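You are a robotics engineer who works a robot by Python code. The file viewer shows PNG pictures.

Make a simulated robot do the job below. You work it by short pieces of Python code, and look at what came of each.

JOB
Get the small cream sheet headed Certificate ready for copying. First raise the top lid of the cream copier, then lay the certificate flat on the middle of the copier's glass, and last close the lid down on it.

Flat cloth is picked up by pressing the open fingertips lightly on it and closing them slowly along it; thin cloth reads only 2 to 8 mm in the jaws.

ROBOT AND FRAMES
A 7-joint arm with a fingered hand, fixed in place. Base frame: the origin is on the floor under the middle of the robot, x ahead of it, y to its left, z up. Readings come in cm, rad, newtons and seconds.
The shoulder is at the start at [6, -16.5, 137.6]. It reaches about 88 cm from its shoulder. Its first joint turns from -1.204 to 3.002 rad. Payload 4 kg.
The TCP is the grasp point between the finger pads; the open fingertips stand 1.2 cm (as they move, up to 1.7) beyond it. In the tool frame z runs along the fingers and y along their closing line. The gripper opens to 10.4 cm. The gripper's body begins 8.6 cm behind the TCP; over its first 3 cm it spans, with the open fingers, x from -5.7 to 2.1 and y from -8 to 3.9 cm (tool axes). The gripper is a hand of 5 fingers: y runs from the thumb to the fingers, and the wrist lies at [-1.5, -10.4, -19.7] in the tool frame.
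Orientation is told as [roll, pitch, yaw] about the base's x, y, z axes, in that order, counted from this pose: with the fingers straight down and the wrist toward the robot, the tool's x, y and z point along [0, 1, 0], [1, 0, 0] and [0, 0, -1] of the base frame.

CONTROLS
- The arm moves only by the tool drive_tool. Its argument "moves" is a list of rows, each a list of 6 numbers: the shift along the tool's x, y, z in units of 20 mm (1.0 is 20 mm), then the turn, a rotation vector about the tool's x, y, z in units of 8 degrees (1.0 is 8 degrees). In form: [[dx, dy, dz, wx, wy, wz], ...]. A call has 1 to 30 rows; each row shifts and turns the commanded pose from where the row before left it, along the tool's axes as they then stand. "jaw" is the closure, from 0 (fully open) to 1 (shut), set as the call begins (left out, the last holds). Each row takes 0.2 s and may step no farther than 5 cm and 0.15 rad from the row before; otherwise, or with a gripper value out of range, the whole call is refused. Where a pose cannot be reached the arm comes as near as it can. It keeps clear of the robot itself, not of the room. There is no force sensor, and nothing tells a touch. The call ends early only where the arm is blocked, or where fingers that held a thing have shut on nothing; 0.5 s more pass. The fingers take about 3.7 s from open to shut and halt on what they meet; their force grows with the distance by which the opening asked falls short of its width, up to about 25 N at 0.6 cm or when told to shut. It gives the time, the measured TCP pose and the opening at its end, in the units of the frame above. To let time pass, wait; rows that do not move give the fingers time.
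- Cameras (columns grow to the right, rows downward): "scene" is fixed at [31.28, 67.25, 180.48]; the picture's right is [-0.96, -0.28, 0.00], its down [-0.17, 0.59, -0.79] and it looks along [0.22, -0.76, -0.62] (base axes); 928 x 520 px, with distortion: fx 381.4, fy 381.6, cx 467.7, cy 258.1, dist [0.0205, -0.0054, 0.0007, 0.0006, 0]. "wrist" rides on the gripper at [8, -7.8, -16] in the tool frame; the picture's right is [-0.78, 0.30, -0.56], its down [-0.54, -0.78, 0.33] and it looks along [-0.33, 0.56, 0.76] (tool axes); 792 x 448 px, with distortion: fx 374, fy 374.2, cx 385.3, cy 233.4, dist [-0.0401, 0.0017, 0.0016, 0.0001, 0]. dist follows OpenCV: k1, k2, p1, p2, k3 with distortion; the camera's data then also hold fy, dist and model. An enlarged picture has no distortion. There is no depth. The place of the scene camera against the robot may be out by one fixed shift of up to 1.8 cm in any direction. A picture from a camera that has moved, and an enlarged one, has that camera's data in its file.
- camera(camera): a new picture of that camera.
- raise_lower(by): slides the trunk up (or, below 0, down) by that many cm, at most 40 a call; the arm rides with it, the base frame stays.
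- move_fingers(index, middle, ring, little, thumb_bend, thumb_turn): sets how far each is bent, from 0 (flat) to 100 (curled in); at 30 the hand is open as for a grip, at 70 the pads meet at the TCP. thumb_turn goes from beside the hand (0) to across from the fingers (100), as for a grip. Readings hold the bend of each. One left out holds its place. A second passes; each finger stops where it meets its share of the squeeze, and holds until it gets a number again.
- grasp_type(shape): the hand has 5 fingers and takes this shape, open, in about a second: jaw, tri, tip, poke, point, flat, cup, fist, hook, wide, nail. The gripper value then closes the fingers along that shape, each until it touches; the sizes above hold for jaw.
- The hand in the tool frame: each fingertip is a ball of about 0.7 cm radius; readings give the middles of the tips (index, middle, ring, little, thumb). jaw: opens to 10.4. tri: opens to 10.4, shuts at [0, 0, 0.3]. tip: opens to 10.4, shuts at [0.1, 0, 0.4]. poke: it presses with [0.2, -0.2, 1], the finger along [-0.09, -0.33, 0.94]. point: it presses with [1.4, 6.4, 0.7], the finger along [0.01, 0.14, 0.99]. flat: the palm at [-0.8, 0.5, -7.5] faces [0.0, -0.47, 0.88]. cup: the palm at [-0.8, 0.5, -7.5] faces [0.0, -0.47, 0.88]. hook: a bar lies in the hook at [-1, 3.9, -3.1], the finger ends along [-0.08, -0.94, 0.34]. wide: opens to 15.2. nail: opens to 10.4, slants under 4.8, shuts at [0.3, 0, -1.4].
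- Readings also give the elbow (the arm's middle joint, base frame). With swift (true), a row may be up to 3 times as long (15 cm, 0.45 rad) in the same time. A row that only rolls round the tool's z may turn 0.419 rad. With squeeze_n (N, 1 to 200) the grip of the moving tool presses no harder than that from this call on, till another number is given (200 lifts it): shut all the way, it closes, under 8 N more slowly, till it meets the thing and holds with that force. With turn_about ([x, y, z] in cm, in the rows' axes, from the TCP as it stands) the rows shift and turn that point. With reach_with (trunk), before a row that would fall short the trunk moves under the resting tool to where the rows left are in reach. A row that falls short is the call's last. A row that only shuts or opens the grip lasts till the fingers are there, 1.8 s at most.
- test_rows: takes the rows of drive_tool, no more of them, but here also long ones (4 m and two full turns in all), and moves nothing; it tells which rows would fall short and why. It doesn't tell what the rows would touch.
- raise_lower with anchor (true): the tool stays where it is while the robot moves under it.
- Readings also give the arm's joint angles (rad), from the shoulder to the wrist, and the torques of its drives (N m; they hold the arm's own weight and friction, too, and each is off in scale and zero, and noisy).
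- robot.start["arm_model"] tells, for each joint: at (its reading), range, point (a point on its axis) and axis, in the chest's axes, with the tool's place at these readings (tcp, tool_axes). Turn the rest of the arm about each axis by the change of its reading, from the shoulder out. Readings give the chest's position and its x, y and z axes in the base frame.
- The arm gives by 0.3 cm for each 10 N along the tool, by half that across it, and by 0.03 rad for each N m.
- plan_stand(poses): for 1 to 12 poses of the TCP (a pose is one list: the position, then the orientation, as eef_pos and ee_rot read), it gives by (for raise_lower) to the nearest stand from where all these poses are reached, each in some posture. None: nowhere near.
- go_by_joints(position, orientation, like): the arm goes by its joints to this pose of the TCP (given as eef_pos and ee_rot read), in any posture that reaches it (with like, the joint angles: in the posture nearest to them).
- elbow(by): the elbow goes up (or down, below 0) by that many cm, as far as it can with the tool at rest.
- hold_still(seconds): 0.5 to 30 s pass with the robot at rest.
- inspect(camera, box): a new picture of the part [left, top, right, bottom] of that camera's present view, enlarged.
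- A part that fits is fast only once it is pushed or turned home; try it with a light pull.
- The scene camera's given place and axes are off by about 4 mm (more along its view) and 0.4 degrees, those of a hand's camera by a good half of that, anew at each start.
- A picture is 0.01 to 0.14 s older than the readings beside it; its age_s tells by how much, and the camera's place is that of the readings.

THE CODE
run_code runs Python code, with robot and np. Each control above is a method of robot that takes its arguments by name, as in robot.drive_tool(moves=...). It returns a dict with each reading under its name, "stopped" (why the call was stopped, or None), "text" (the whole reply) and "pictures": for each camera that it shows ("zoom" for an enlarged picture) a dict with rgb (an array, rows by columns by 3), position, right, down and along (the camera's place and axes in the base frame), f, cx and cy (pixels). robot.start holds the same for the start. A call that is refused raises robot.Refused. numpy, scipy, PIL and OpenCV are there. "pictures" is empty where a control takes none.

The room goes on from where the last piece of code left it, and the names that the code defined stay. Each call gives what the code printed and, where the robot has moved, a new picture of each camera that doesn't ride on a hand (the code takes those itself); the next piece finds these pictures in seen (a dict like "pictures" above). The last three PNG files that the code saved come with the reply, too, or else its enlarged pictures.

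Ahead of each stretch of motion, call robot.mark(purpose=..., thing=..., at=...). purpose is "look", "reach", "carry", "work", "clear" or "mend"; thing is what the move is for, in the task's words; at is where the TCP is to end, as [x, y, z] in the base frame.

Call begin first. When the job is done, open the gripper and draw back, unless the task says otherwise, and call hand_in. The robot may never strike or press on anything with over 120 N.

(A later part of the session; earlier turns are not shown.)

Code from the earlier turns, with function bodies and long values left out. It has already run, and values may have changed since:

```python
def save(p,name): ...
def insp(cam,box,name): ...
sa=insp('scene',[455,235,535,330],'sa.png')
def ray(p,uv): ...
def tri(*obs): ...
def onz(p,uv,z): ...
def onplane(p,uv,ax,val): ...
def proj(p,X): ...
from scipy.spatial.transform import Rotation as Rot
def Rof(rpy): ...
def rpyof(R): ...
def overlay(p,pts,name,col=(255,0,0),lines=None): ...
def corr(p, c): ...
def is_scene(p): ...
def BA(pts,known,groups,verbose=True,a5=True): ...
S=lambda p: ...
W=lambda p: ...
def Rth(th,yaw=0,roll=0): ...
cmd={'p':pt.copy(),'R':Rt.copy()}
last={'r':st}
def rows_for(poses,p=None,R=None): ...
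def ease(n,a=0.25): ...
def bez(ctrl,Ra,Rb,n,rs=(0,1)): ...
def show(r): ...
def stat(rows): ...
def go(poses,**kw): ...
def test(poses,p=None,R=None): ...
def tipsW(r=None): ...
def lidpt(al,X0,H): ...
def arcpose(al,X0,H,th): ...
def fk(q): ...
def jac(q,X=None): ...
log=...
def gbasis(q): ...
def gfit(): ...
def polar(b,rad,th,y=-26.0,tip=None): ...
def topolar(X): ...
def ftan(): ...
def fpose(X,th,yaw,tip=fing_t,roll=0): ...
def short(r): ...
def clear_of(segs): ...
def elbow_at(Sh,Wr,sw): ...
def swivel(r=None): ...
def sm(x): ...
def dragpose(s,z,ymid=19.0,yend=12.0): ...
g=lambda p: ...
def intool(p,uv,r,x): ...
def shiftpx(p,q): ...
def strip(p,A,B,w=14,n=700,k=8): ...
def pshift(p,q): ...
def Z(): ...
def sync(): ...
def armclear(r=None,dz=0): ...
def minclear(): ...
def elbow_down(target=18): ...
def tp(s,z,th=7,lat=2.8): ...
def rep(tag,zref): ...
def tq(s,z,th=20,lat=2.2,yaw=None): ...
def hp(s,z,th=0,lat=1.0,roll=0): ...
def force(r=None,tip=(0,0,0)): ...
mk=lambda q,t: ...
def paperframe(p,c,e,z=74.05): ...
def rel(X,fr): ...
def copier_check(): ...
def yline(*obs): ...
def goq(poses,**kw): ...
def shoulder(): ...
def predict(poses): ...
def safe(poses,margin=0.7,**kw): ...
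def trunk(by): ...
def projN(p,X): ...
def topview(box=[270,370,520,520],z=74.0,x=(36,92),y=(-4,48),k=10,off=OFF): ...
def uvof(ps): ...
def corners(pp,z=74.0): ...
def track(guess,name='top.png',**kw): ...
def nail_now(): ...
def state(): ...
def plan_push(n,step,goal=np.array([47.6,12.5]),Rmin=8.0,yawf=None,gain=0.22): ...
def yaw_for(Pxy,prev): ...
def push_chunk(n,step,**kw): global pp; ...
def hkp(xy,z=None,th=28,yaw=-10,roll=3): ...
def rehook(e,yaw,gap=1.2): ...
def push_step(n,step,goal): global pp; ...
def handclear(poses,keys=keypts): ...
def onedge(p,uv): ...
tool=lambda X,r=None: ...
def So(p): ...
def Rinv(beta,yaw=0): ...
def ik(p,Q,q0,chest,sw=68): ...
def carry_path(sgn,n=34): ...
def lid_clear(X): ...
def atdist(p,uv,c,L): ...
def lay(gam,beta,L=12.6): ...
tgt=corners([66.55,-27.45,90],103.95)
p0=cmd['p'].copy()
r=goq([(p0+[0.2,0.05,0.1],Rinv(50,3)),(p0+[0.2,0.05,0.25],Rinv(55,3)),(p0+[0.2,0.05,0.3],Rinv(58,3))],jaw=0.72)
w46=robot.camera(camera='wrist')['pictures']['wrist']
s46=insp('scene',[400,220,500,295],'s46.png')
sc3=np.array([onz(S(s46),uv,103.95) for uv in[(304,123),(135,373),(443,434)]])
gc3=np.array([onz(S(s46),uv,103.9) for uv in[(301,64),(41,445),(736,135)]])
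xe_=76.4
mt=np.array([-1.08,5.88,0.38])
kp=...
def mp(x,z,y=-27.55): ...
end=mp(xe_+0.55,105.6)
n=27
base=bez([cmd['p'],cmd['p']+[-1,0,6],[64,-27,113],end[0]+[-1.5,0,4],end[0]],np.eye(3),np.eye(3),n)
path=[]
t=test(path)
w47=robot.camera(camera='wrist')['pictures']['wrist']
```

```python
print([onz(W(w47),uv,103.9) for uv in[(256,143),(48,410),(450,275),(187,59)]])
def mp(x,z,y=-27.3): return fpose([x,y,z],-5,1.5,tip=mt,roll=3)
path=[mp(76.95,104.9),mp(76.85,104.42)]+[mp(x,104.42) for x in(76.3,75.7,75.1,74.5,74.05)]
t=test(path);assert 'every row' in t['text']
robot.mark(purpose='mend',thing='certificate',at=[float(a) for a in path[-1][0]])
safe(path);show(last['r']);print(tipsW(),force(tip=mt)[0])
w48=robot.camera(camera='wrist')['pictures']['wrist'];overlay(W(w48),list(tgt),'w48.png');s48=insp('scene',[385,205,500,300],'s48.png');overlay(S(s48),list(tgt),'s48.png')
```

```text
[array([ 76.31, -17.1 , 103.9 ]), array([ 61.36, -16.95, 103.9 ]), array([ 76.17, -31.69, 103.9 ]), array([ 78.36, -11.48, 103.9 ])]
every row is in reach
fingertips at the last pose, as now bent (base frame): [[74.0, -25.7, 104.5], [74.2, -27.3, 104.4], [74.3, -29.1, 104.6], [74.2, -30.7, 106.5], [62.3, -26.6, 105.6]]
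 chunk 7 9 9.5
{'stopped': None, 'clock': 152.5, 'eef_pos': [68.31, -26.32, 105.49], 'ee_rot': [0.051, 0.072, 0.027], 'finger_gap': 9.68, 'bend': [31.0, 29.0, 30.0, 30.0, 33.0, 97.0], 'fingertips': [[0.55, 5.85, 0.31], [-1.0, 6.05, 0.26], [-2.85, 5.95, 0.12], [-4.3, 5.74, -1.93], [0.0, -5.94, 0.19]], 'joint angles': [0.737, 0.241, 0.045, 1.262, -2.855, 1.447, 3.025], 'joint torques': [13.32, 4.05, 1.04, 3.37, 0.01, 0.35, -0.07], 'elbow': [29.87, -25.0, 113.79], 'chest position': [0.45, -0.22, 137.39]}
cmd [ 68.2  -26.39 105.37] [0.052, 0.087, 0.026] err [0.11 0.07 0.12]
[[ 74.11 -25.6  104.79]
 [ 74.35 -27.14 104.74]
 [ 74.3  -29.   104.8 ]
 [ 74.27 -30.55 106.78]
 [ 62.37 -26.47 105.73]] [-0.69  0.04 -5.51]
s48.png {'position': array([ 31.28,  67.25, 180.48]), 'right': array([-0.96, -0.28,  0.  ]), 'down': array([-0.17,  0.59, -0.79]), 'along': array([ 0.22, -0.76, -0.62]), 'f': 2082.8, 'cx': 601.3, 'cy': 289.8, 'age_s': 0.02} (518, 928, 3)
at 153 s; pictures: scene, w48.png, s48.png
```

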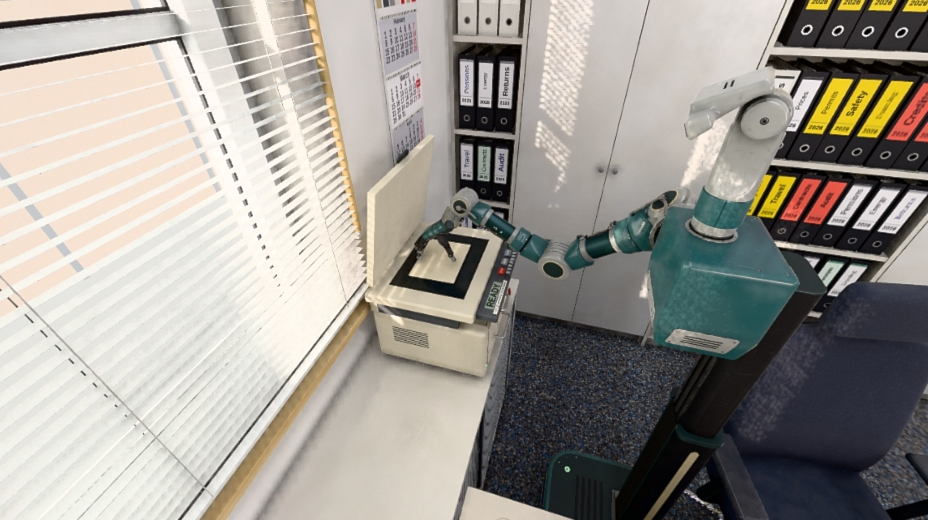

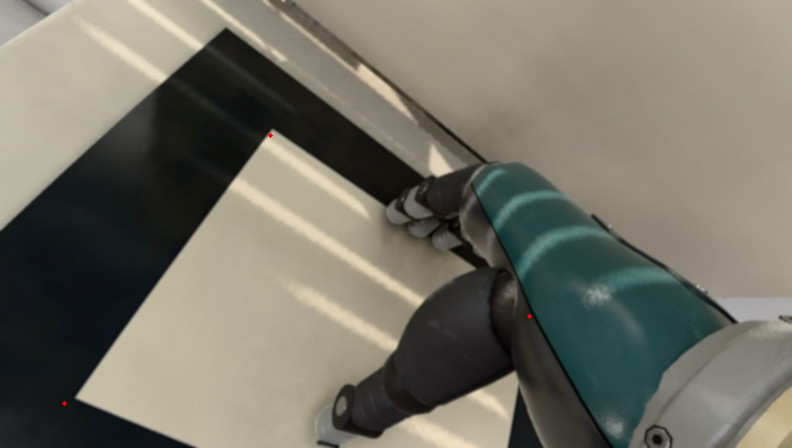

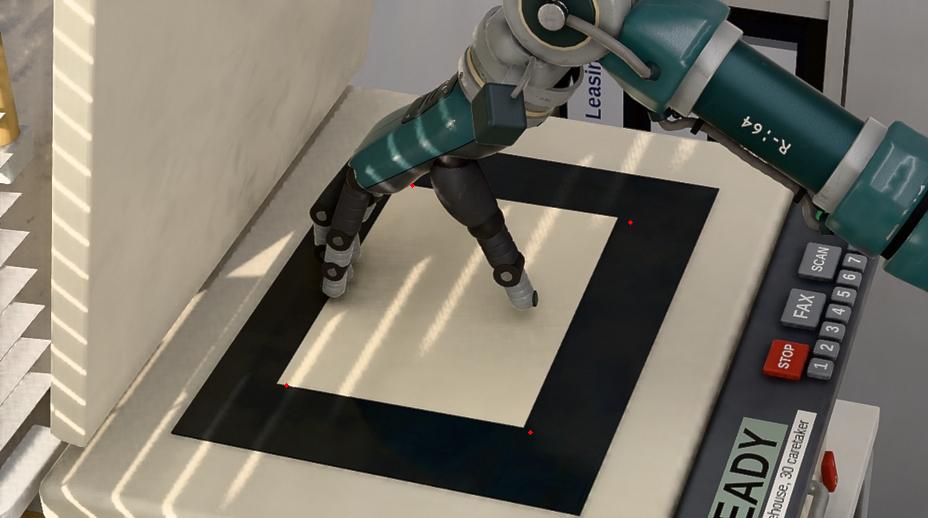

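```python
H=np.array([82.85,-26.3,106.6]);ft=np.array([0,2.15,0.37]);tht=np.array([0,-2.15,0.3])
def lidpose(al,rf,n,th,yaw=0,y=-26.3):
    a=np.radians(al);Q=Rth(th,yaw);X=np.array([H[0]-rf*np.cos(a)+n*np.sin(a),y,H[2]+rf*np.sin(a)+n*np.cos(a)]);return (X-Q@ft,Q)
def inlid(X,al):
    a=np.radians(al);d=np.array(X)-H;return round(float(-d[0]*np.cos(a)+d[2]*np.sin(a)),2),round(float(d[0]*np.sin(a)+d[2]*np.cos(a)),2)
def closepose(al,n=0.75,yaw=0):
    th=33+(2-33)*al/80;phi=np.radians(90-th-al);rf=min(31.4,33.1-4.3*np.sin(phi));return lidpose(al,rf,n,th,yaw)
for al in(80,70,60,50,40,20,10,0):
    p,Q=closepose(al);print(al,p,inlid(p+Q@ft,al),inlid(p+Q@tht,al))
for yaw in(0,5,10):
    over=lidpose(80,35.2,1.15,2,yaw);eng=lidpose(80,31.4,1.15,2,yaw)
    start=[mp(73.55,104.42),mp(73.8,105.2)]
    up=bez([start[-1][0],start[-1][0]+[-2,0,8],[59,-26.3,135],over[0]+[-9,0,6],over[0]+[-0.4,0,2.6],over[0]],start[-1][1],over[1],16,rs=(0,0.6))
    ps=start+up[1::2]+[eng]+[closepose(a,yaw=yaw) for a in range(75,-1,-5)]
    print(yaw,short(robot.test_rows(moves=rows_for(ps))))
def lid_dist(X,al=80):
    r_,n_=inlid(X,al);return min(np.hypot(max(0,r_-32),max(0,n_,-2-n_)),np.hypot(max(0,r_-33.5,31.6-r_),max(0,n_-0.25,-0.45-n_)))
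kp2={'flange':([-1.5,-5.9,-13.8],4.2),'mcp':([-1,3.2,-8.1],1.5),'pip_open':([-1.1,6.5,-3],1),'pip':([-1.1,4.4,-3.4],1),'tip':(ft,0.85),'thumb':(tht,0.9)}
print(np.array([p for p,_ in up]),stat(rows_for(start+up)))
for k,(t_,rd) in kp2.items():print(k,np.array([lid_dist(p+Q@np.array(t_))-rd for p,Q in up+[eng]]))
```

```text
80 [ 75.97 -26.3  137.95] (31.4, 0.75) (32.07, -3.5)
70 [ 70.64 -26.3  136.51] (31.4, 0.75) (32.52, -3.4)
60 [ 65.62 -26.3  134.17] (31.4, 0.75) (32.95, -3.26)
50 [ 61.2  -26.3  130.83] (31.19, 0.75) (33.16, -3.07)
40 [ 57.58 -26.3  126.67] (30.79, 0.75) (33.16, -2.84)
20 [ 52.74 -26.3  117.01] (30.07, 0.75) (33.15, -2.25)
10 [ 51.61 -26.3  111.78] (29.76, 0.75) (33.14, -1.91)
0 [ 51.35 -26.3  106.49] (29.49, 0.75) (33.14, -1.53)
0 would fall short: row 4, 5, 6, 7, 8, 9, 10, 11, 12, 13, 14, 15, 16, 17, 18, 19 (row 4: joint 5, 7 at its end (1 is at the shoulder); short by 4.0 cm and 0.035 rad; another posture of the arm reaches the last pose; with reach_with the robot looks for a place from which the rows are in reach)
5 every row is in reach
10 every row is in reach
[[ 67.77 -26.39 106.87]
 [ 67.35 -26.39 108.46]
 [ 66.72 -26.39 110.91]
 [ 65.96 -26.39 114.2 ]
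 [ 65.29 -26.39 117.71]
 [ 64.8  -26.4  121.25]
 [ 64.53 -26.41 124.8 ]
 [ 64.51 -26.43 128.37]
 [ 64.81 -26.46 131.93]
 [ 65.53 -26.49 135.42]
 [ 66.8  -26.54 138.75]
 [ 68.85 -26.59 141.65]
 [ 71.69 -26.64 143.36]
 [ 74.15 -26.67 143.3 ]
 [ 75.45 -26.67 142.4 ]
 [ 75.74 -26.68 141.76]] (18, np.float64(3.57), np.float64(0.026))
flange [10.74 10.97 11.31 11.67 11.92 11.98 12.23 12.96 14.03 15.2  16.15 16.7
 16.38 15.13 13.77 13.05  9.39]
mcp [ 6.12  6.3   6.56  6.83  6.97  6.94  6.7   6.21  6.3   7.44  8.54  9.86
 10.7  10.38  9.54  8.94  5.43]
pip_open [4.74 4.87 5.07 5.26 5.31 5.2  4.87 4.29 3.41 2.43 3.12 4.51 6.01 6.67
 6.59 6.29 4.83]
pip [6.66 6.81 7.01 7.21 7.28 7.17 6.85 6.28 5.4  4.52 5.06 5.59 6.38 6.33
 5.83 5.36 3.02]
tip [ 9.97 10.1  10.29 10.46 10.49 10.35 10.    9.39  8.47  7.16  5.58  4.78
  3.65  2.65  1.65  1.07  0.07]
thumb [14.06 14.2  14.4  14.58 14.62 14.48 14.13 13.53 12.6  11.29  9.75  8.37
  6.86  4.78  3.21  2.6   0.13]
at 154 s; pictures: scene
```

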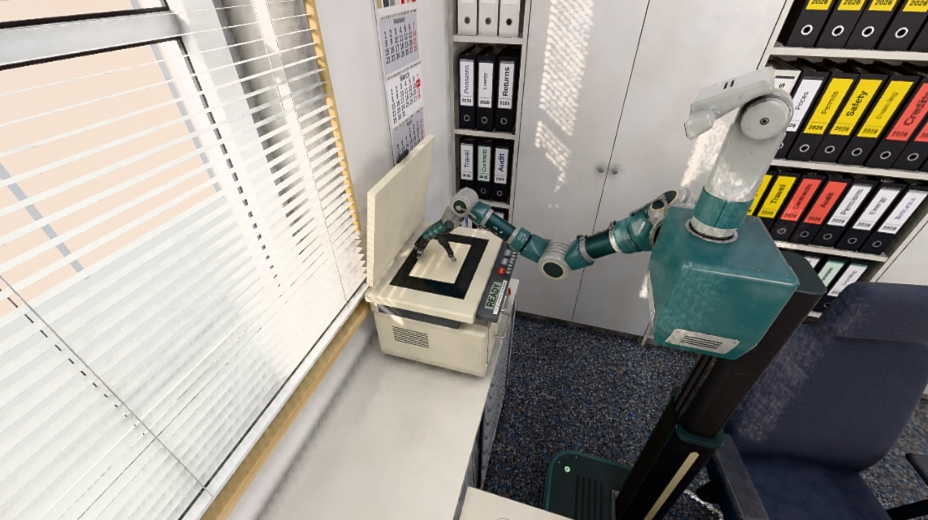

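```python
print(cmd)
show(last['r'])
r=robot.camera(camera='scene')
from PIL import Image
Image.fromarray(r['pictures']['scene']['rgb']).save('sc.png')
r=robot.camera(camera='wrist')
Image.fromarray(r['pictures']['wrist']['rgb']).save('wr.png')
```

```text
{'p': array([ 68.2 , -26.39, 105.37]), 'R': array([[-0.02,  1.  , -0.09],
       [ 1.  ,  0.03,  0.05],
       [ 0.05, -0.09, -0.99]])}
{'stopped': None, 'clock': 152.5, 'eef_pos': [68.31, -26.32, 105.49], 'ee_rot': [0.051, 0.072, 0.027], 'finger_gap': 9.68, 'bend': [31.0, 29.0, 30.0, 30.0, 33.0, 97.0], 'fingertips': [[0.55, 5.85, 0.31], [-1.0, 6.05, 0.26], [-2.85, 5.95, 0.12], [-4.3, 5.74, -1.93], [0.0, -5.94, 0.19]], 'joint angles': [0.737, 0.241, 0.045, 1.262, -2.855, 1.447, 3.025], 'joint torques': [13.32, 4.05, 1.04, 3.37, 0.01, 0.35, -0.07], 'elbow': [29.87, -25.0, 113.79], 'chest position': [0.45, -0.22, 137.39]}
cmd [ 68.2  -26.39 105.37] [0.052, 0.087, 0.026] err [0.11 0.07 0.12]
at 154 s; pictures: sc.png, wr.png
```

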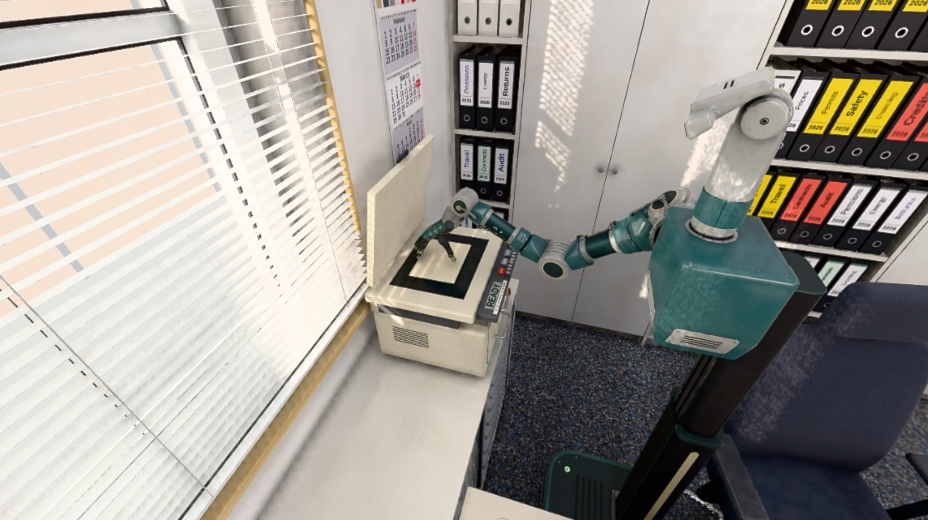

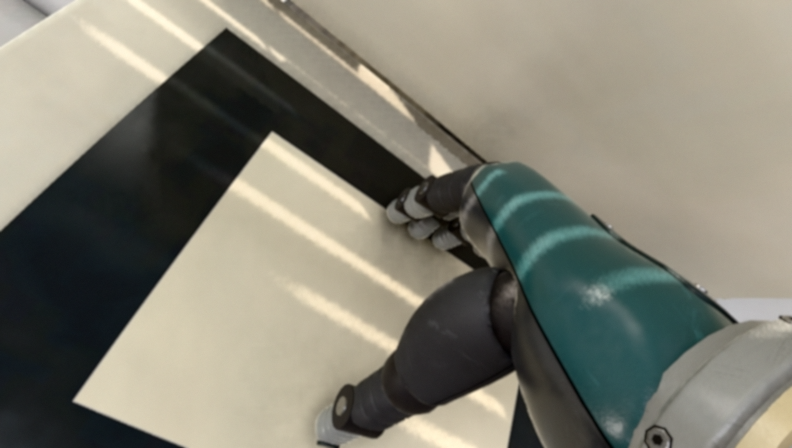

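```python
YAW=6
start=[mp(73.55,104.42),mp(73.8,105.2)]
over=lidpose(80,35.2,1.15,2,YAW); eng=lidpose(80,31.4,1.15,2,YAW)
up=bez([start[-1][0],start[-1][0]+[-2,0,8],[59,-26.3,135],over[0]+[-9,0,6],over[0]+[-0.4,0,2.6],over[0]],start[-1][1],over[1],16,rs=(0,0.6))
print(ft,tht,mt)
print(tipsW())
for p,Q in start+up+[eng]:
    print(p, 'ft',p+Q@ft, 'openft',p+Q@np.array([-1,6,0.3]), round(lid_dist(p+Q@np.array([-1,7.4,-3])),2), round(lid_dist(p+Q@np.array([-1,6,0.3])),2),round(lid_dist(p+Q@ft),2))
print(stat(rows_for(start+up)))
_=test(start+up+[eng]+[closepose(a,yaw=YAW) for a in range(72,-1,-8)])
```

```text
[0.   2.15 0.37] [ 0.   -2.15  0.3 ] [-1.08  5.88  0.38]
[[ 74.11 -25.6  104.79]
 [ 74.35 -27.14 104.74]
 [ 74.3  -29.   104.8 ]
 [ 74.27 -30.55 106.78]
 [ 62.37 -26.47 105.73]]
[ 67.7  -26.39 105.37] ft [ 69.81 -26.32 104.81] openft [ 73.67 -27.22 104.49] 5.19 7.4 11.15
[ 67.95 -26.39 106.15] ft [ 70.06 -26.32 105.59] openft [ 73.92 -27.22 105.27] 4.81 7.02 10.77
[ 67.77 -26.39 106.87] ft [ 69.88 -26.32 106.32] openft [ 73.74 -27.21 106.02] 4.87 7.07 10.82
[ 67.35 -26.39 108.46] ft [ 69.46 -26.3  107.93] openft [ 73.33 -27.18 107.66] 5.01 7.19 10.95
[ 66.72 -26.39 110.91] ft [ 68.84 -26.29 110.41] openft [ 72.72 -27.14 110.18] 5.21 7.36 11.14
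[ 65.96 -26.38 114.2 ] ft [ 68.08 -26.27 113.73] openft [ 71.97 -27.07 113.57] 5.4 7.5 11.31
[ 65.29 -26.38 117.71] ft [ 67.42 -26.24 117.27] openft [ 71.32 -27.01 117.18] 5.46 7.51 11.34
[ 64.8  -26.38 121.24] ft [ 66.94 -26.22 120.84] openft [ 70.85 -26.95 120.82] 5.34 7.35 11.2
[ 64.53 -26.39 124.8 ] ft [ 66.67 -26.21 124.43] openft [ 70.59 -26.89 124.48] 5.02 6.97 10.84
[ 64.51 -26.39 128.37] ft [ 66.65 -26.19 128.03] openft [ 70.58 -26.84 128.15] 4.44 6.34 10.23
[ 64.81 -26.41 131.92] ft [ 66.96 -26.19 131.62] openft [ 70.88 -26.79 131.81] 3.56 5.41 9.31
[ 65.52 -26.42 135.42] ft [ 67.67 -26.2  135.12] openft [ 71.6  -26.79 135.33] 2.62 4.09 8.0
[ 66.78 -26.45 138.75] ft [ 68.93 -26.22 138.45] openft [ 72.86 -26.81 138.66] 3.49 2.62 6.42
[ 68.83 -26.48 141.65] ft [ 70.98 -26.25 141.36] openft [ 74.91 -26.84 141.56] 5.38 2.65 5.63
[ 71.67 -26.5  143.36] ft [ 73.82 -26.28 143.07] openft [ 77.75 -26.87 143.27] 7.2 3.67 4.5
[ 74.13 -26.52 143.3 ] ft [ 76.28 -26.3  143.01] openft [ 80.21 -26.89 143.21] 8.1 4.62 3.5
[ 75.43 -26.53 142.4 ] ft [ 77.58 -26.3  142.11] openft [ 81.51 -26.89 142.31] 8.16 5.0 2.5
[ 75.72 -26.53 141.76] ft [ 77.87 -26.3  141.46] openft [ 81.8  -26.89 141.67] 7.91 4.95 1.92
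[ 76.38 -26.53 138.02] ft [ 78.53 -26.3  137.72] openft [ 82.46 -26.89 137.93] 6.66 4.85 0.92
(18, np.float64(3.57), np.float64(0.02))
every row is in reach
fingertips at the last pose, as now bent (base frame): [[56.4, -25.4, 109.3], [56.7, -27.1, 109.3], [56.8, -28.8, 109.6], [55.6, -30.4, 111.1], [46.5, -27.1, 103.0]]
at 154 s; pictures: scene
```

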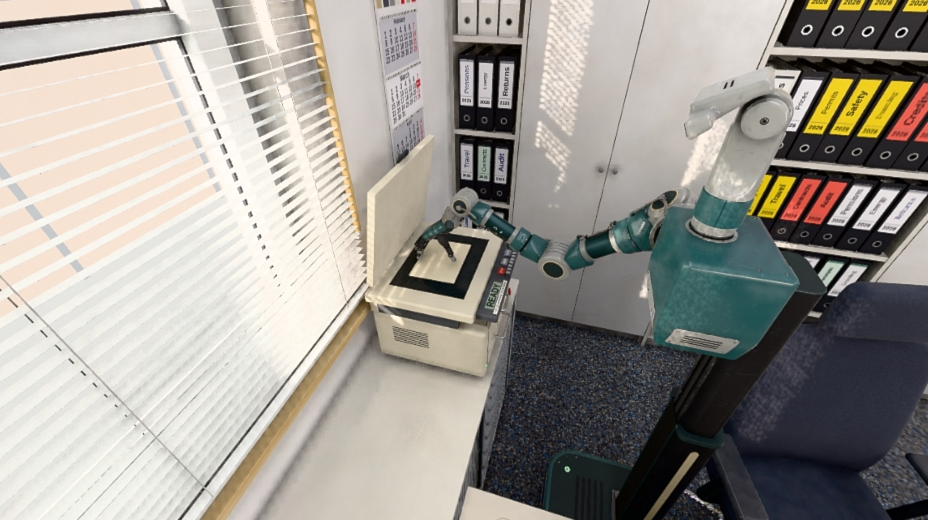

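```python
up=bez([start[-1][0],start[-1][0]+[-2,0,8],[60,-26.3,137],eng[0]+[-11,0,12],eng[0]+[-2.5,0,8],eng[0]],start[-1][1],eng[1],18,rs=(0,0.6))
pts_hand=np.array([[-1,6,0.3],[-1,7.4,-3],[-1,6.5,-6],[-1,3.9,-10],[0,-6,0.2],[8,-7.8,-16]])
seq=start+up
mn=1e9
for (p0,Q0),(p1,Q1) in zip(seq[:-1],seq[1:]):
    d=min(lid_dist((1-s)*(p0+Q0@h)+s*(p1+Q1@h)) for h in pts_hand for s in np.linspace(0,1,6))
    print(p1,round(d,2))
print(stat(rows_for(seq)))
_=test(seq)
print(predict(seq))
```

```text
[ 67.95 -26.39 106.15] 4.81
[ 67.79 -26.39 106.81] 4.81
[ 67.44 -26.39 108.22] 4.86
[ 66.93 -26.39 110.38] 4.96
[ 66.29 -26.39 113.32] 5.09
[ 65.66 -26.38 116.73] 5.22
[ 65.15 -26.38 120.16] 5.18
[ 64.77 -26.38 123.62] 4.97
[ 64.56 -26.39 127.08] 4.6
[ 64.54 -26.4  130.56] 4.03
[ 64.79 -26.41 134.02] 3.2
[ 65.4  -26.43 137.44] 3.05
[ 66.58 -26.45 140.7 ] 3.49
[ 68.79 -26.48 143.33] 3.73
[ 72.1  -26.51 143.58] 3.78
[ 74.41 -26.52 141.76] 3.58
[ 75.6  -26.53 139.93] 3.8
[ 76.17 -26.53 138.63] 4.37
[ 76.38 -26.53 138.02] 4.71
(20, np.float64(3.47), np.float64(0.018))
every row is in reach
fingertips at the last pose, as now bent (base frame): [[82.2, -25.3, 137.9], [82.4, -27.0, 137.8], [82.7, -28.6, 138.1], [82.5, -30.2, 140.1], [70.5, -27.1, 137.6]]
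[9.7, 10.1, 10.3, 10.7, 11.3, 12.0, 12.3, 12.8, 13.6, 14.8, 16.5, 18.6, 21.3, 24.7, 28.4, 31.4, 32.1, 31.7, 31.1, 30.8]
at 154 s; pictures: scene
```

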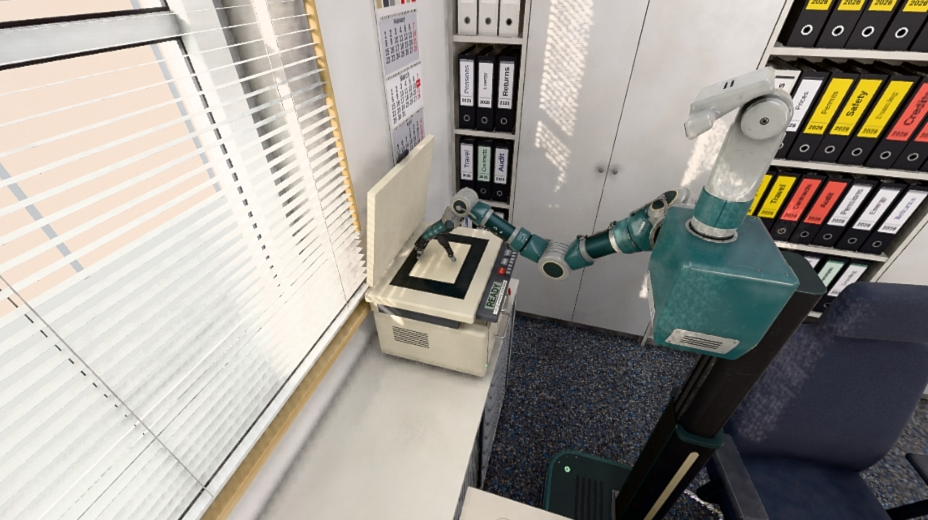

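```python
robot.mark(purpose='carry',thing='certificate',at=[float(v) for v in start[-1][0]])
r=goq(start)
robot.mark(purpose='reach',thing='top lid of the copier',at=[float(v) for v in eng[0]])
r=goq(up,jaw=0.5)
show(r)
z=insp('scene',[330,60,560,330],'a.png')
z2=insp('scene',[370,215,520,315],'b.png')
w=robot.camera(camera='wrist')['pictures']['wrist'];save(w,'wr.png')
```

```text
{'stopped': None, 'clock': 159.3, 'eef_pos': [76.39, -26.53, 137.97], 'ee_rot': [-0.003, -0.031, 0.103], 'finger_gap': 5.15, 'bend': [50.0, 50.0, 50.0, 50.0, 50.0, 100.0], 'fingertips': [[0.6, 3.29, 0.39], [-1.12, 3.28, 0.38], [-2.88, 3.39, 0.08], [-4.22, 3.58, -1.16], [-0.04, -3.35, 0.3]], 'joint angles': [1.583, 0.309, -0.311, 0.682, -2.649, 1.553, 3.004], 'joint torques': [20.42, 0.26, 1.64, 4.87, 0.17, -0.95, -0.09], 'elbow': [38.65, -26.25, 139.55], 'chest position': [0.47, -0.37, 137.26]}
cmd [ 76.38 -26.53 138.02] [0.0, -0.035, 0.105] err [ 0.01 -0.   -0.05]
a.png {'position': array([ 31.28,  67.25, 180.48]), 'right': array([-0.96, -0.28,  0.  ]), 'down': array([-0.17,  0.59, -0.79]), 'along': array([ 0.22, -0.76, -0.62]), 'f': 735.0, 'cx': 507.6, 'cy': 380.0, 'age_s': 0.033} (518, 928, 3)
b.png {'position': array([ 31.28,  67.25, 180.48]), 'right': array([-0.96, -0.28,  0.  ]), 'down': array([-0.17,  0.59, -0.79]), 'along': array([ 0.22, -0.76, -0.62]), 'f': 1979.8, 'cx': 581.5, 'cy': 223.4, 'age_s': 0.033} (518, 928, 3)
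at 159 s; pictures: scene, a.png, b.png, wr.png
```

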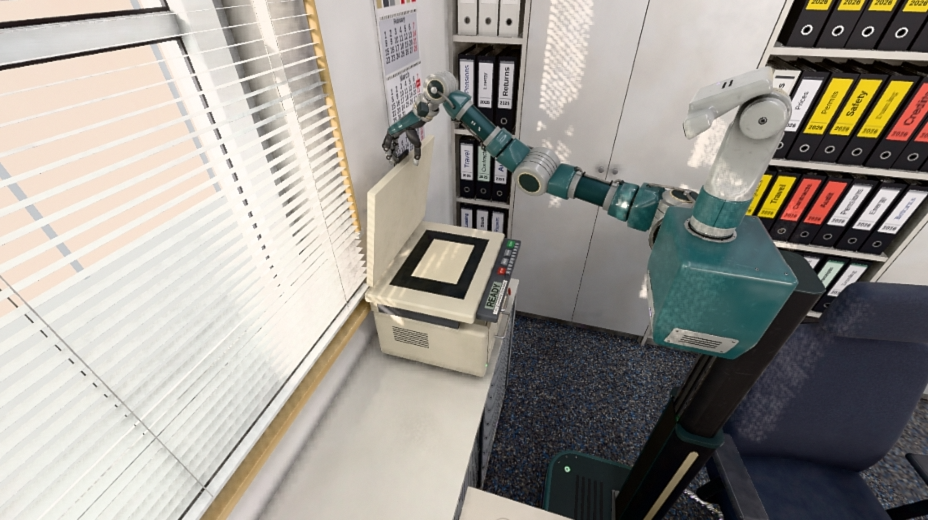

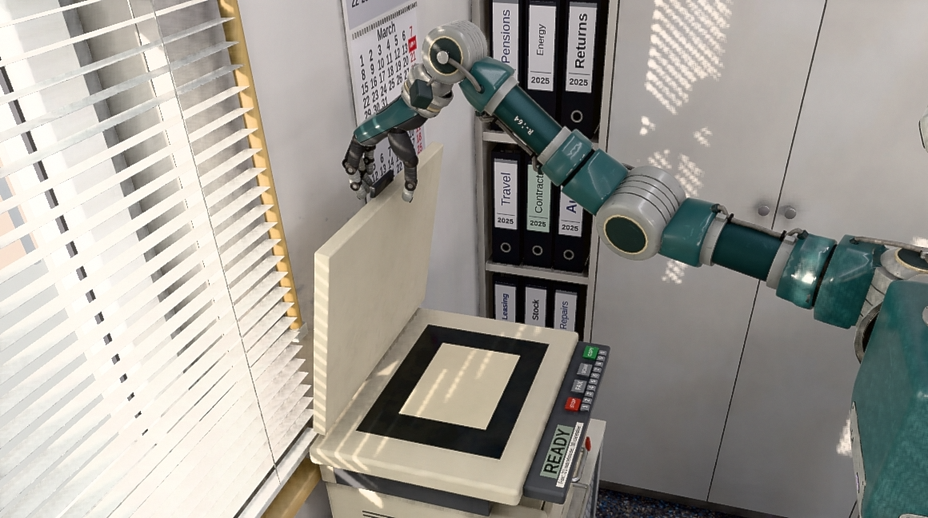

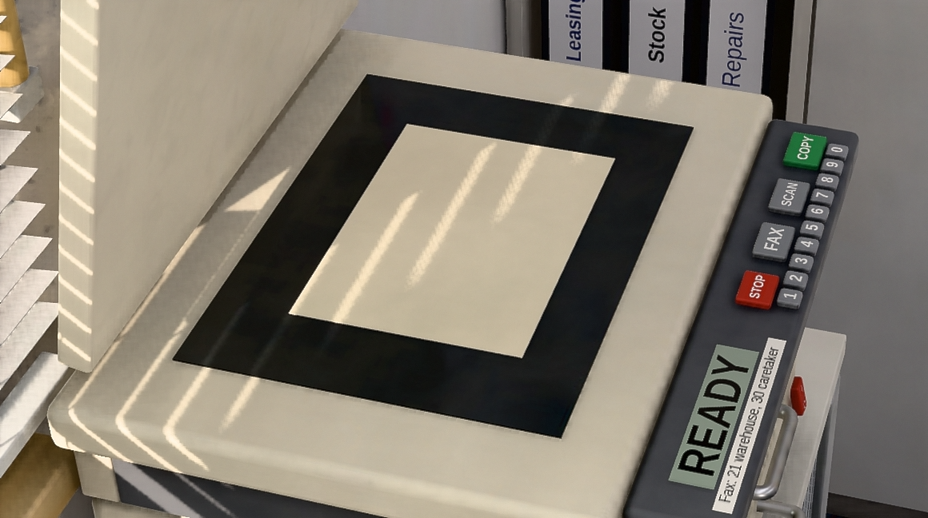

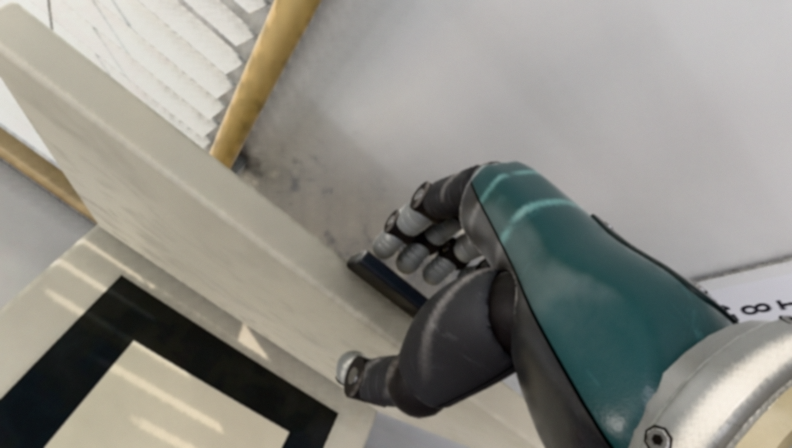

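```python
import cv2
G=np.float32([[367,74],[694,127],[561,438],[172,360]]);Sh=np.float32([[407,124],[615,158],[522,358],[288,314]])
Hm=cv2.getPerspectiveTransform(G,np.float32([[12,-16],[-12,-16],[-12,16],[12,16]]))
c=cv2.perspectiveTransform(Sh[None],Hm)[0];print(c,c.mean(0))
def L(r_,n_,y,al=80):
    a=np.radians(al);return np.array([H[0]-r_*np.cos(a)+n_*np.sin(a),y,H[2]+r_*np.sin(a)+n_*np.cos(a)])
print([inlid(t,80) for t in tipsW()])
zs=insp('scene',[355,115,465,190],'a.png')
zw=insp('wrist',[300,170,520,420],'b.png')
```

```text
[[  7.09 -10.89]
 [ -7.75 -10.98]
 [ -7.84  10.11]
 [  7.05  10.2 ]] [-0.36 -0.39]
[(31.17, 2.21), (31.16, 2.37), (31.41, 2.7), (32.59, 3.2), (32.19, -4.25)]
a.png {'position': array([ 31.28,  67.25, 180.48]), 'right': array([-0.96, -0.28,  0.  ]), 'down': array([-0.17,  0.59, -0.79]), 'along': array([ 0.22, -0.76, -0.62]), 'f': 2644.1, 'cx': 863.3, 'cy': 989.6, 'age_s': 0.033} (518, 928, 3)
b.png {'position': array([ 67.31, -19.34, 153.61]), 'right': array([ 0.36, -0.74,  0.57]), 'down': array([-0.71, -0.61, -0.36]), 'along': array([ 0.61, -0.27, -0.74]), 'f': 661.7, 'cx': 351.3, 'cy': 112.9, 'age_s': 0.029} (447, 792, 3)
at 159 s; pictures: a.png, b.png
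```

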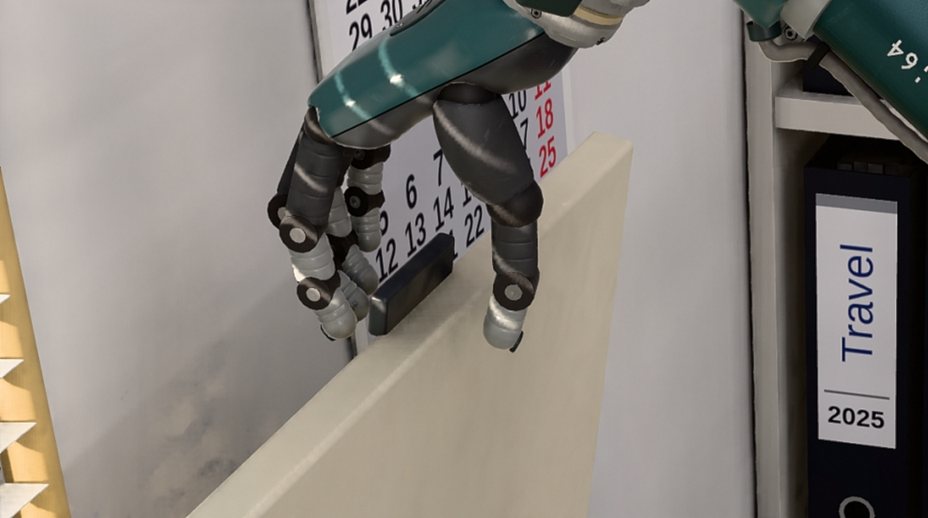

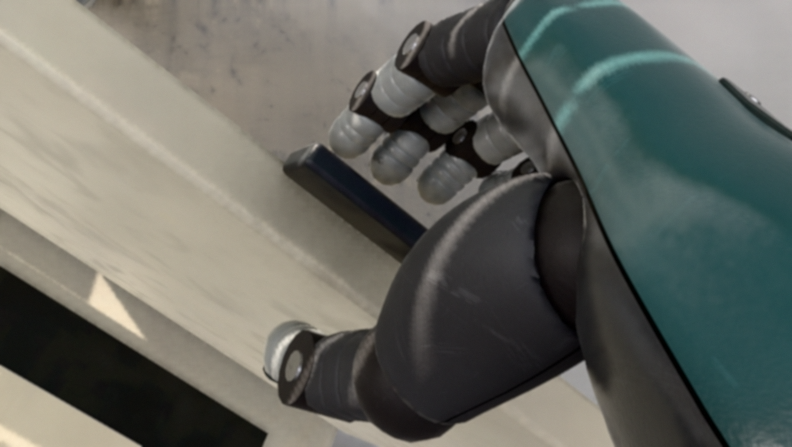

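```python
def closepose(al,n=0.75,yaw=YAW):
    th=33+(2-33)*al/80;phi=np.radians(90-th-al);rt=33.1+0.25*np.clip(1-al/30,0,1)
    return lidpose(al,min(31.4,rt-4.3*np.sin(phi)),n,th,yaw)
arc=[closepose(80-76*s,n=0.8+0.35*max(0,1-s*12)) for s in ease(28)]
print(stat(rows_for(arc)));pr=predict(arc);print(pr)
t=test(arc)
assert 'every row is in reach' in t['text'] and min(pr)>3
robot.mark(purpose='work',thing='top lid of the copier',at=[float(v) for v in closepose(0)[0]])
r=goq(arc,jaw=0.71)
show(r);print(force(tip=ft)[0]);print(tipsW())
z=insp('scene',[350,200,550,390],'a.png')
z2=insp('scene',[455,225,555,330],'b.png')
w=robot.camera(camera='wrist')['pictures']['wrist'];save(w,'wr.png')
```

```text
(28, np.float64(1.91), np.float64(0.023))
[30.5, 29.3, 27.9, 26.2, 24.4, 22.6, 20.8, 19.2, 17.9, 16.7, 15.8, 15.2, 15.0, 15.2, 15.8, 16.8, 17.7, 18.4, 18.9, 19.2, 19.1, 18.7, 18.0, 17.1, 16.3, 15.5, 15.1, 14.8]
every row is in reach
fingertips at the last pose, as now bent (base frame): [[54.2, -25.7, 110.0], [54.4, -27.4, 110.0], [54.4, -29.1, 110.4], [54.1, -30.5, 111.5], [48.5, -26.9, 106.6]]
{'stopped': None, 'clock': 165.9, 'eef_pos': [51.18, -26.66, 108.67], 'ee_rot': [0.003, -0.547, 0.103], 'finger_gap': 3.0, 'bend': [58.0, 58.0, 58.0, 58.0, 59.0, 100.0], 'fingertips': [[0.61, 2.16, 0.43], [-1.17, 2.34, 0.41], [-2.74, 2.34, -0.07], [-4.1, 2.48, -1.18], [0.0, -2.33, 0.27]], 'joint angles': [-0.031, 0.073, 0.428, 2.187, -2.548, 1.093, 2.709], 'joint torques': [6.15, 4.55, 0.43, 5.79, 0.41, -1.05, -0.03], 'elbow': [7.06, -19.7, 103.05], 'chest position': [0.29, -0.47, 137.22]}
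cmd [ 51.15 -26.51 108.67] [0.0, -0.549, 0.105] err [ 0.03 -0.15 -0.  ]
[ 1.31 -0.04 -0.37]
[[ 53.17 -25.84 109.43]
 [ 53.5  -27.59 109.53]
 [ 53.42 -29.18 109.94]
 [ 53.1  -30.59 110.96]
 [ 49.34 -26.85 107.23]]
a.png {'position': array([ 31.28,  67.25, 180.48]), 'right': array([-0.96, -0.28,  0.  ]), 'down': array([-0.17,  0.59, -0.79]), 'along': array([ 0.22, -0.76, -0.62]), 'f': 1043.6, 'cx': 512.3, 'cy': 158.7, 'age_s': 0.035} (518, 928, 3)
b.png {'position': array([ 31.28,  67.25, 180.48]), 'right': array([-0.96, -0.28,  0.  ]), 'down': array([-0.17,  0.59, -0.79]), 'along': array([ 0.22, -0.76, -0.62]), 'f': 1885.1, 'cx': 279.9, 'cy': 163.5, 'age_s': 0.035} (518, 928, 3)
at 166 s; pictures: scene, a.png, b.png, wr.png
```

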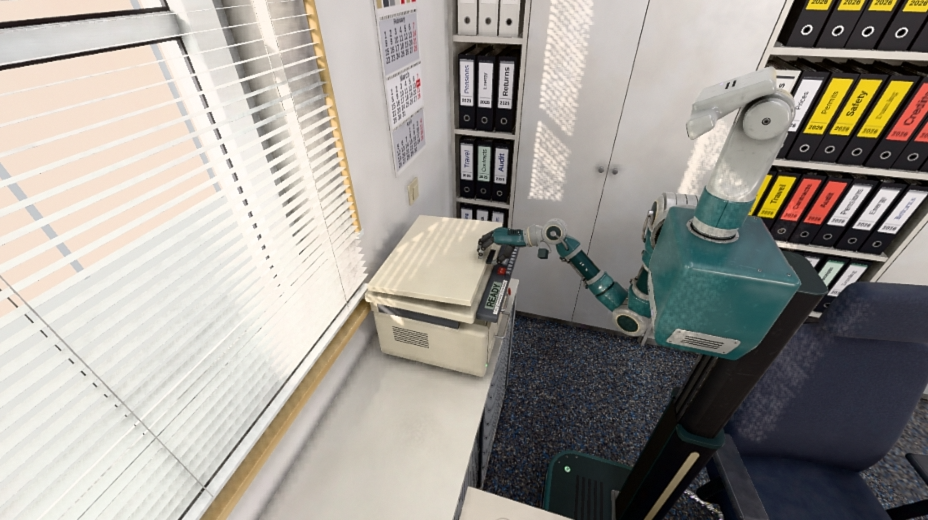

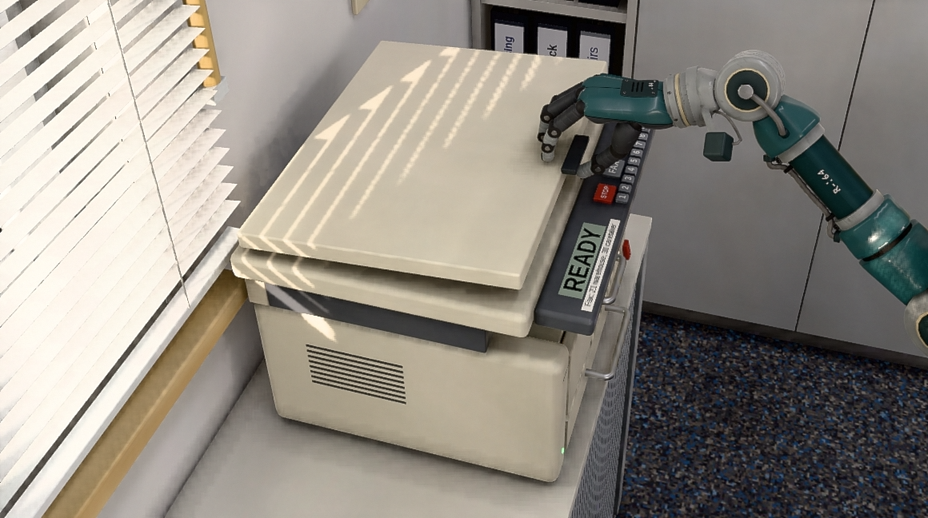

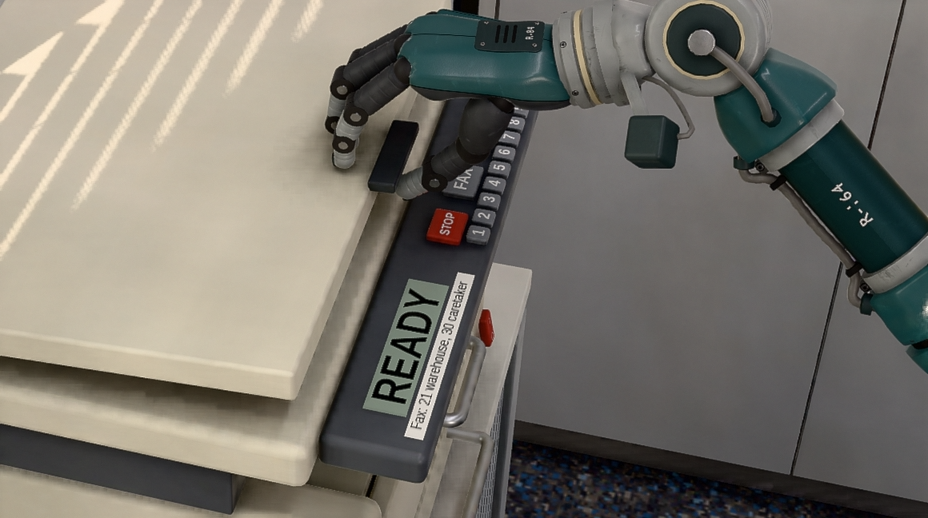

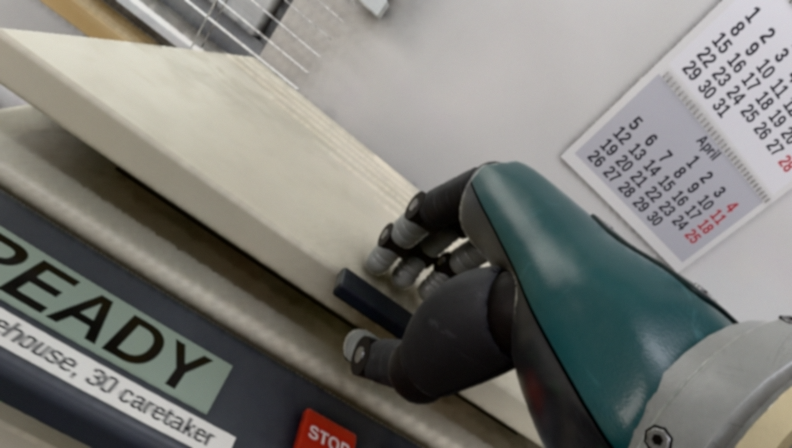

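```python
z0=insp('scene',[455,235,535,330],'c0.png')
fin=[closepose(4-4*s,n=0.8-0.2*s) for s in ease(5)]
robot.mark(purpose='work',thing='top lid of the copier',at=[float(v) for v in fin[-1][0]])
r=goq(fin)
show(r);print(force(tip=ft)[0]);print(tipsW())
z=insp('scene',[455,235,535,330],'a.png')
save(sa,'b.png')
w=robot.camera(camera='wrist')['pictures']['wrist'];save(w,'wr.png')
```

```text
c0.png {'position': array([ 31.28,  67.25, 180.48]), 'right': array([-0.96, -0.28,  0.  ]), 'down': array([-0.17,  0.59, -0.79]), 'along': array([ 0.22, -0.76, -0.62]), 'f': 2084.6, 'cx': 314.9, 'cy': 126.0, 'age_s': 0.035} (518, 928, 3)
{'stopped': None, 'clock': 167.5, 'eef_pos': [51.12, -26.55, 106.58], 'ee_rot': [0.0, -0.58, 0.105], 'finger_gap': 2.94, 'bend': [58.0, 58.0, 58.0, 58.0, 59.0, 100.0], 'fingertips': [[0.61, 2.16, 0.43], [-1.1, 2.19, 0.35], [-2.74, 2.34, -0.07], [-4.1, 2.48, -1.18], [0.0, -2.33, 0.27]], 'joint angles': [-0.079, 0.047, 0.429, 2.142, -2.498, 0.983, 2.63], 'joint torques': [3.09, 3.37, 1.02, 3.66, -0.05, -0.42, -0.11], 'elbow': [5.15, -18.95, 103.4], 'chest position': [0.03, -0.3, 137.18]}
cmd [ 51.11 -26.51 106.34] [-0.0, -0.576, 0.105] err [ 0.01 -0.04  0.24]
[ 2.35 -0.81 -4.83]
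[[ 53.09 -25.73 107.4 ]
 [ 53.25 -27.43 107.49]
 [ 53.32 -29.07 107.92]
 [ 52.97 -30.48 108.93]
 [ 49.33 -26.74 105.08]]
a.png {'position': array([ 31.28,  67.25, 180.48]), 'right': array([-0.96, -0.28,  0.  ]), 'down': array([-0.17,  0.59, -0.79]), 'along': array([ 0.22, -0.76, -0.62]), 'f': 2084.6, 'cx': 314.9, 'cy': 126.0, 'age_s': 0.023} (518, 928, 3)
at 167 s; pictures: scene, a.png, b.png, wr.png
```

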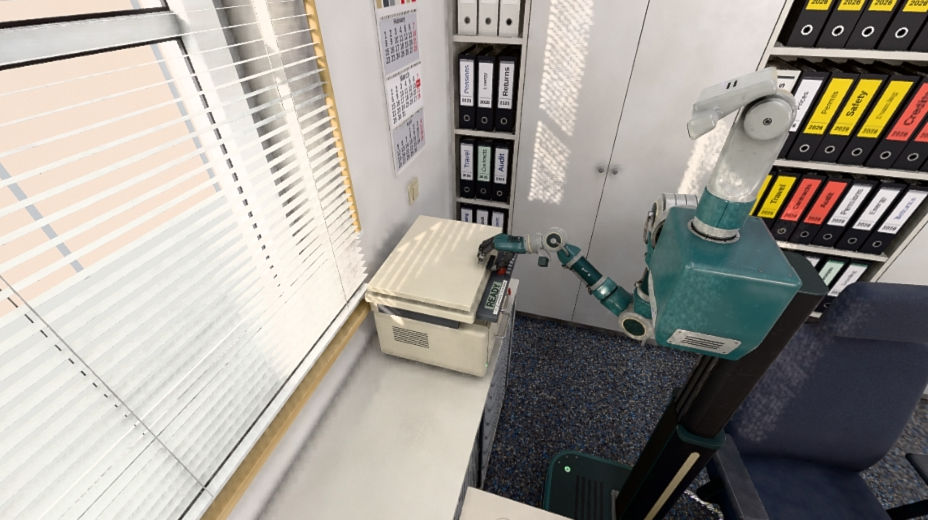

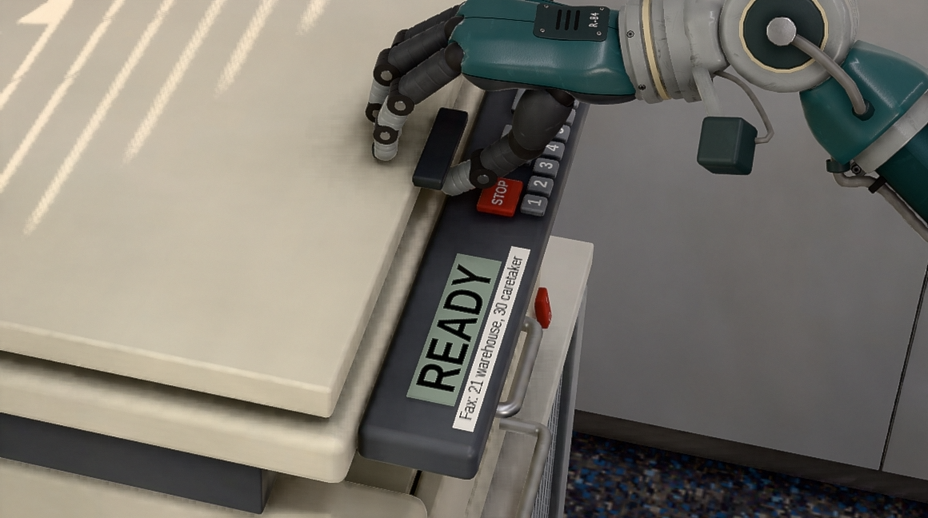

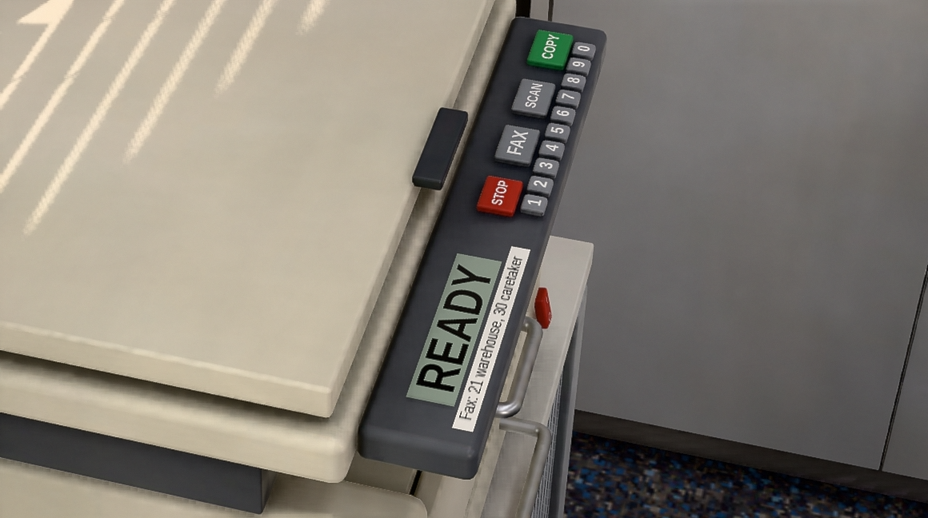

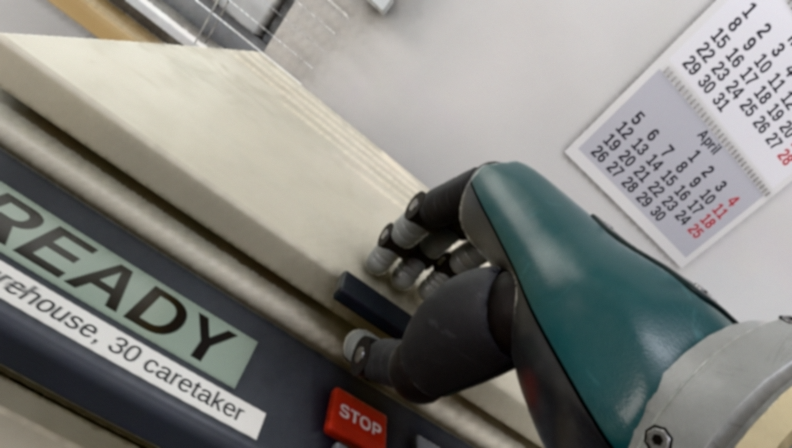

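```python
p0=cmd['p'].copy()
out=bez([p0,p0+[-4.5,0,3.6],[45,-27.5,114],[45,-29,121]],cmd['R'],Rth(22,YAW),11,rs=(0.2,1))
for i,(p,Q) in enumerate(out):
    op=min(3.7,0.28*(i+1));print(p,'thumb',p+Q@np.array([0,-2.33-op,0.27]),'thumb(no open)',p+Q@np.array([0,-2.33,0.27]))
print(stat(rows_for(out)),predict(out));t=test(out)
```

```text
[ 50.71 -26.51 106.67] thumb [ 48.68 -26.73 105.02] thumb(no open) [ 48.92 -26.7  105.17]
[ 49.8  -26.54 107.48] thumb [ 47.54 -26.78 105.68] thumb(no open) [ 48.01 -26.73 105.98]
[ 48.54 -26.65 108.81] thumb [ 46.04 -26.91 106.87] thumb(no open) [ 46.74 -26.84 107.32]
[ 47.41 -26.85 110.37] thumb [ 44.62 -27.14 108.35] thumb(no open) [ 45.57 -27.04 108.93]
[ 46.51 -27.13 112.05] thumb [ 43.42 -27.45 109.98] thumb(no open) [ 44.63 -27.33 110.67]
[ 45.86 -27.47 113.84] thumb [ 42.47 -27.83 111.72] thumb(no open) [ 43.94 -27.67 112.51]
[ 45.42 -27.86 115.68] thumb [ 41.72 -28.24 113.53] thumb(no open) [ 43.47 -28.06 114.4 ]
[ 45.16 -28.26 117.56] thumb [ 41.15 -28.68 115.39] thumb(no open) [ 43.17 -28.47 116.33]
[ 45.03 -28.64 119.34] thumb [ 40.71 -29.1  117.17] thumb(no open) [ 43.01 -28.86 118.17]
[ 45.   -28.9  120.51] thumb [ 40.39 -29.38 118.31] thumb(no open) [ 42.96 -29.11 119.38]
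[ 45. -29. 121.] thumb [ 40.11 -29.51 118.72] thumb(no open) [ 42.95 -29.22 119.88]
(11, np.float64(1.93), np.float64(0.028)) [13.2, 14.4, 16.3, 18.4, 20.4, 21.7, 22.5, 22.5, 22.1, 21.6, 21.3]
every row is in reach
fingertips at the last pose, as now bent (base frame): [[47.2, -28.2, 121.4], [47.4, -29.9, 121.4], [47.5, -31.6, 121.8], [47.4, -33.0, 123.0], [43.1, -29.3, 119.8]]
at 167 s; pictures: scene
```

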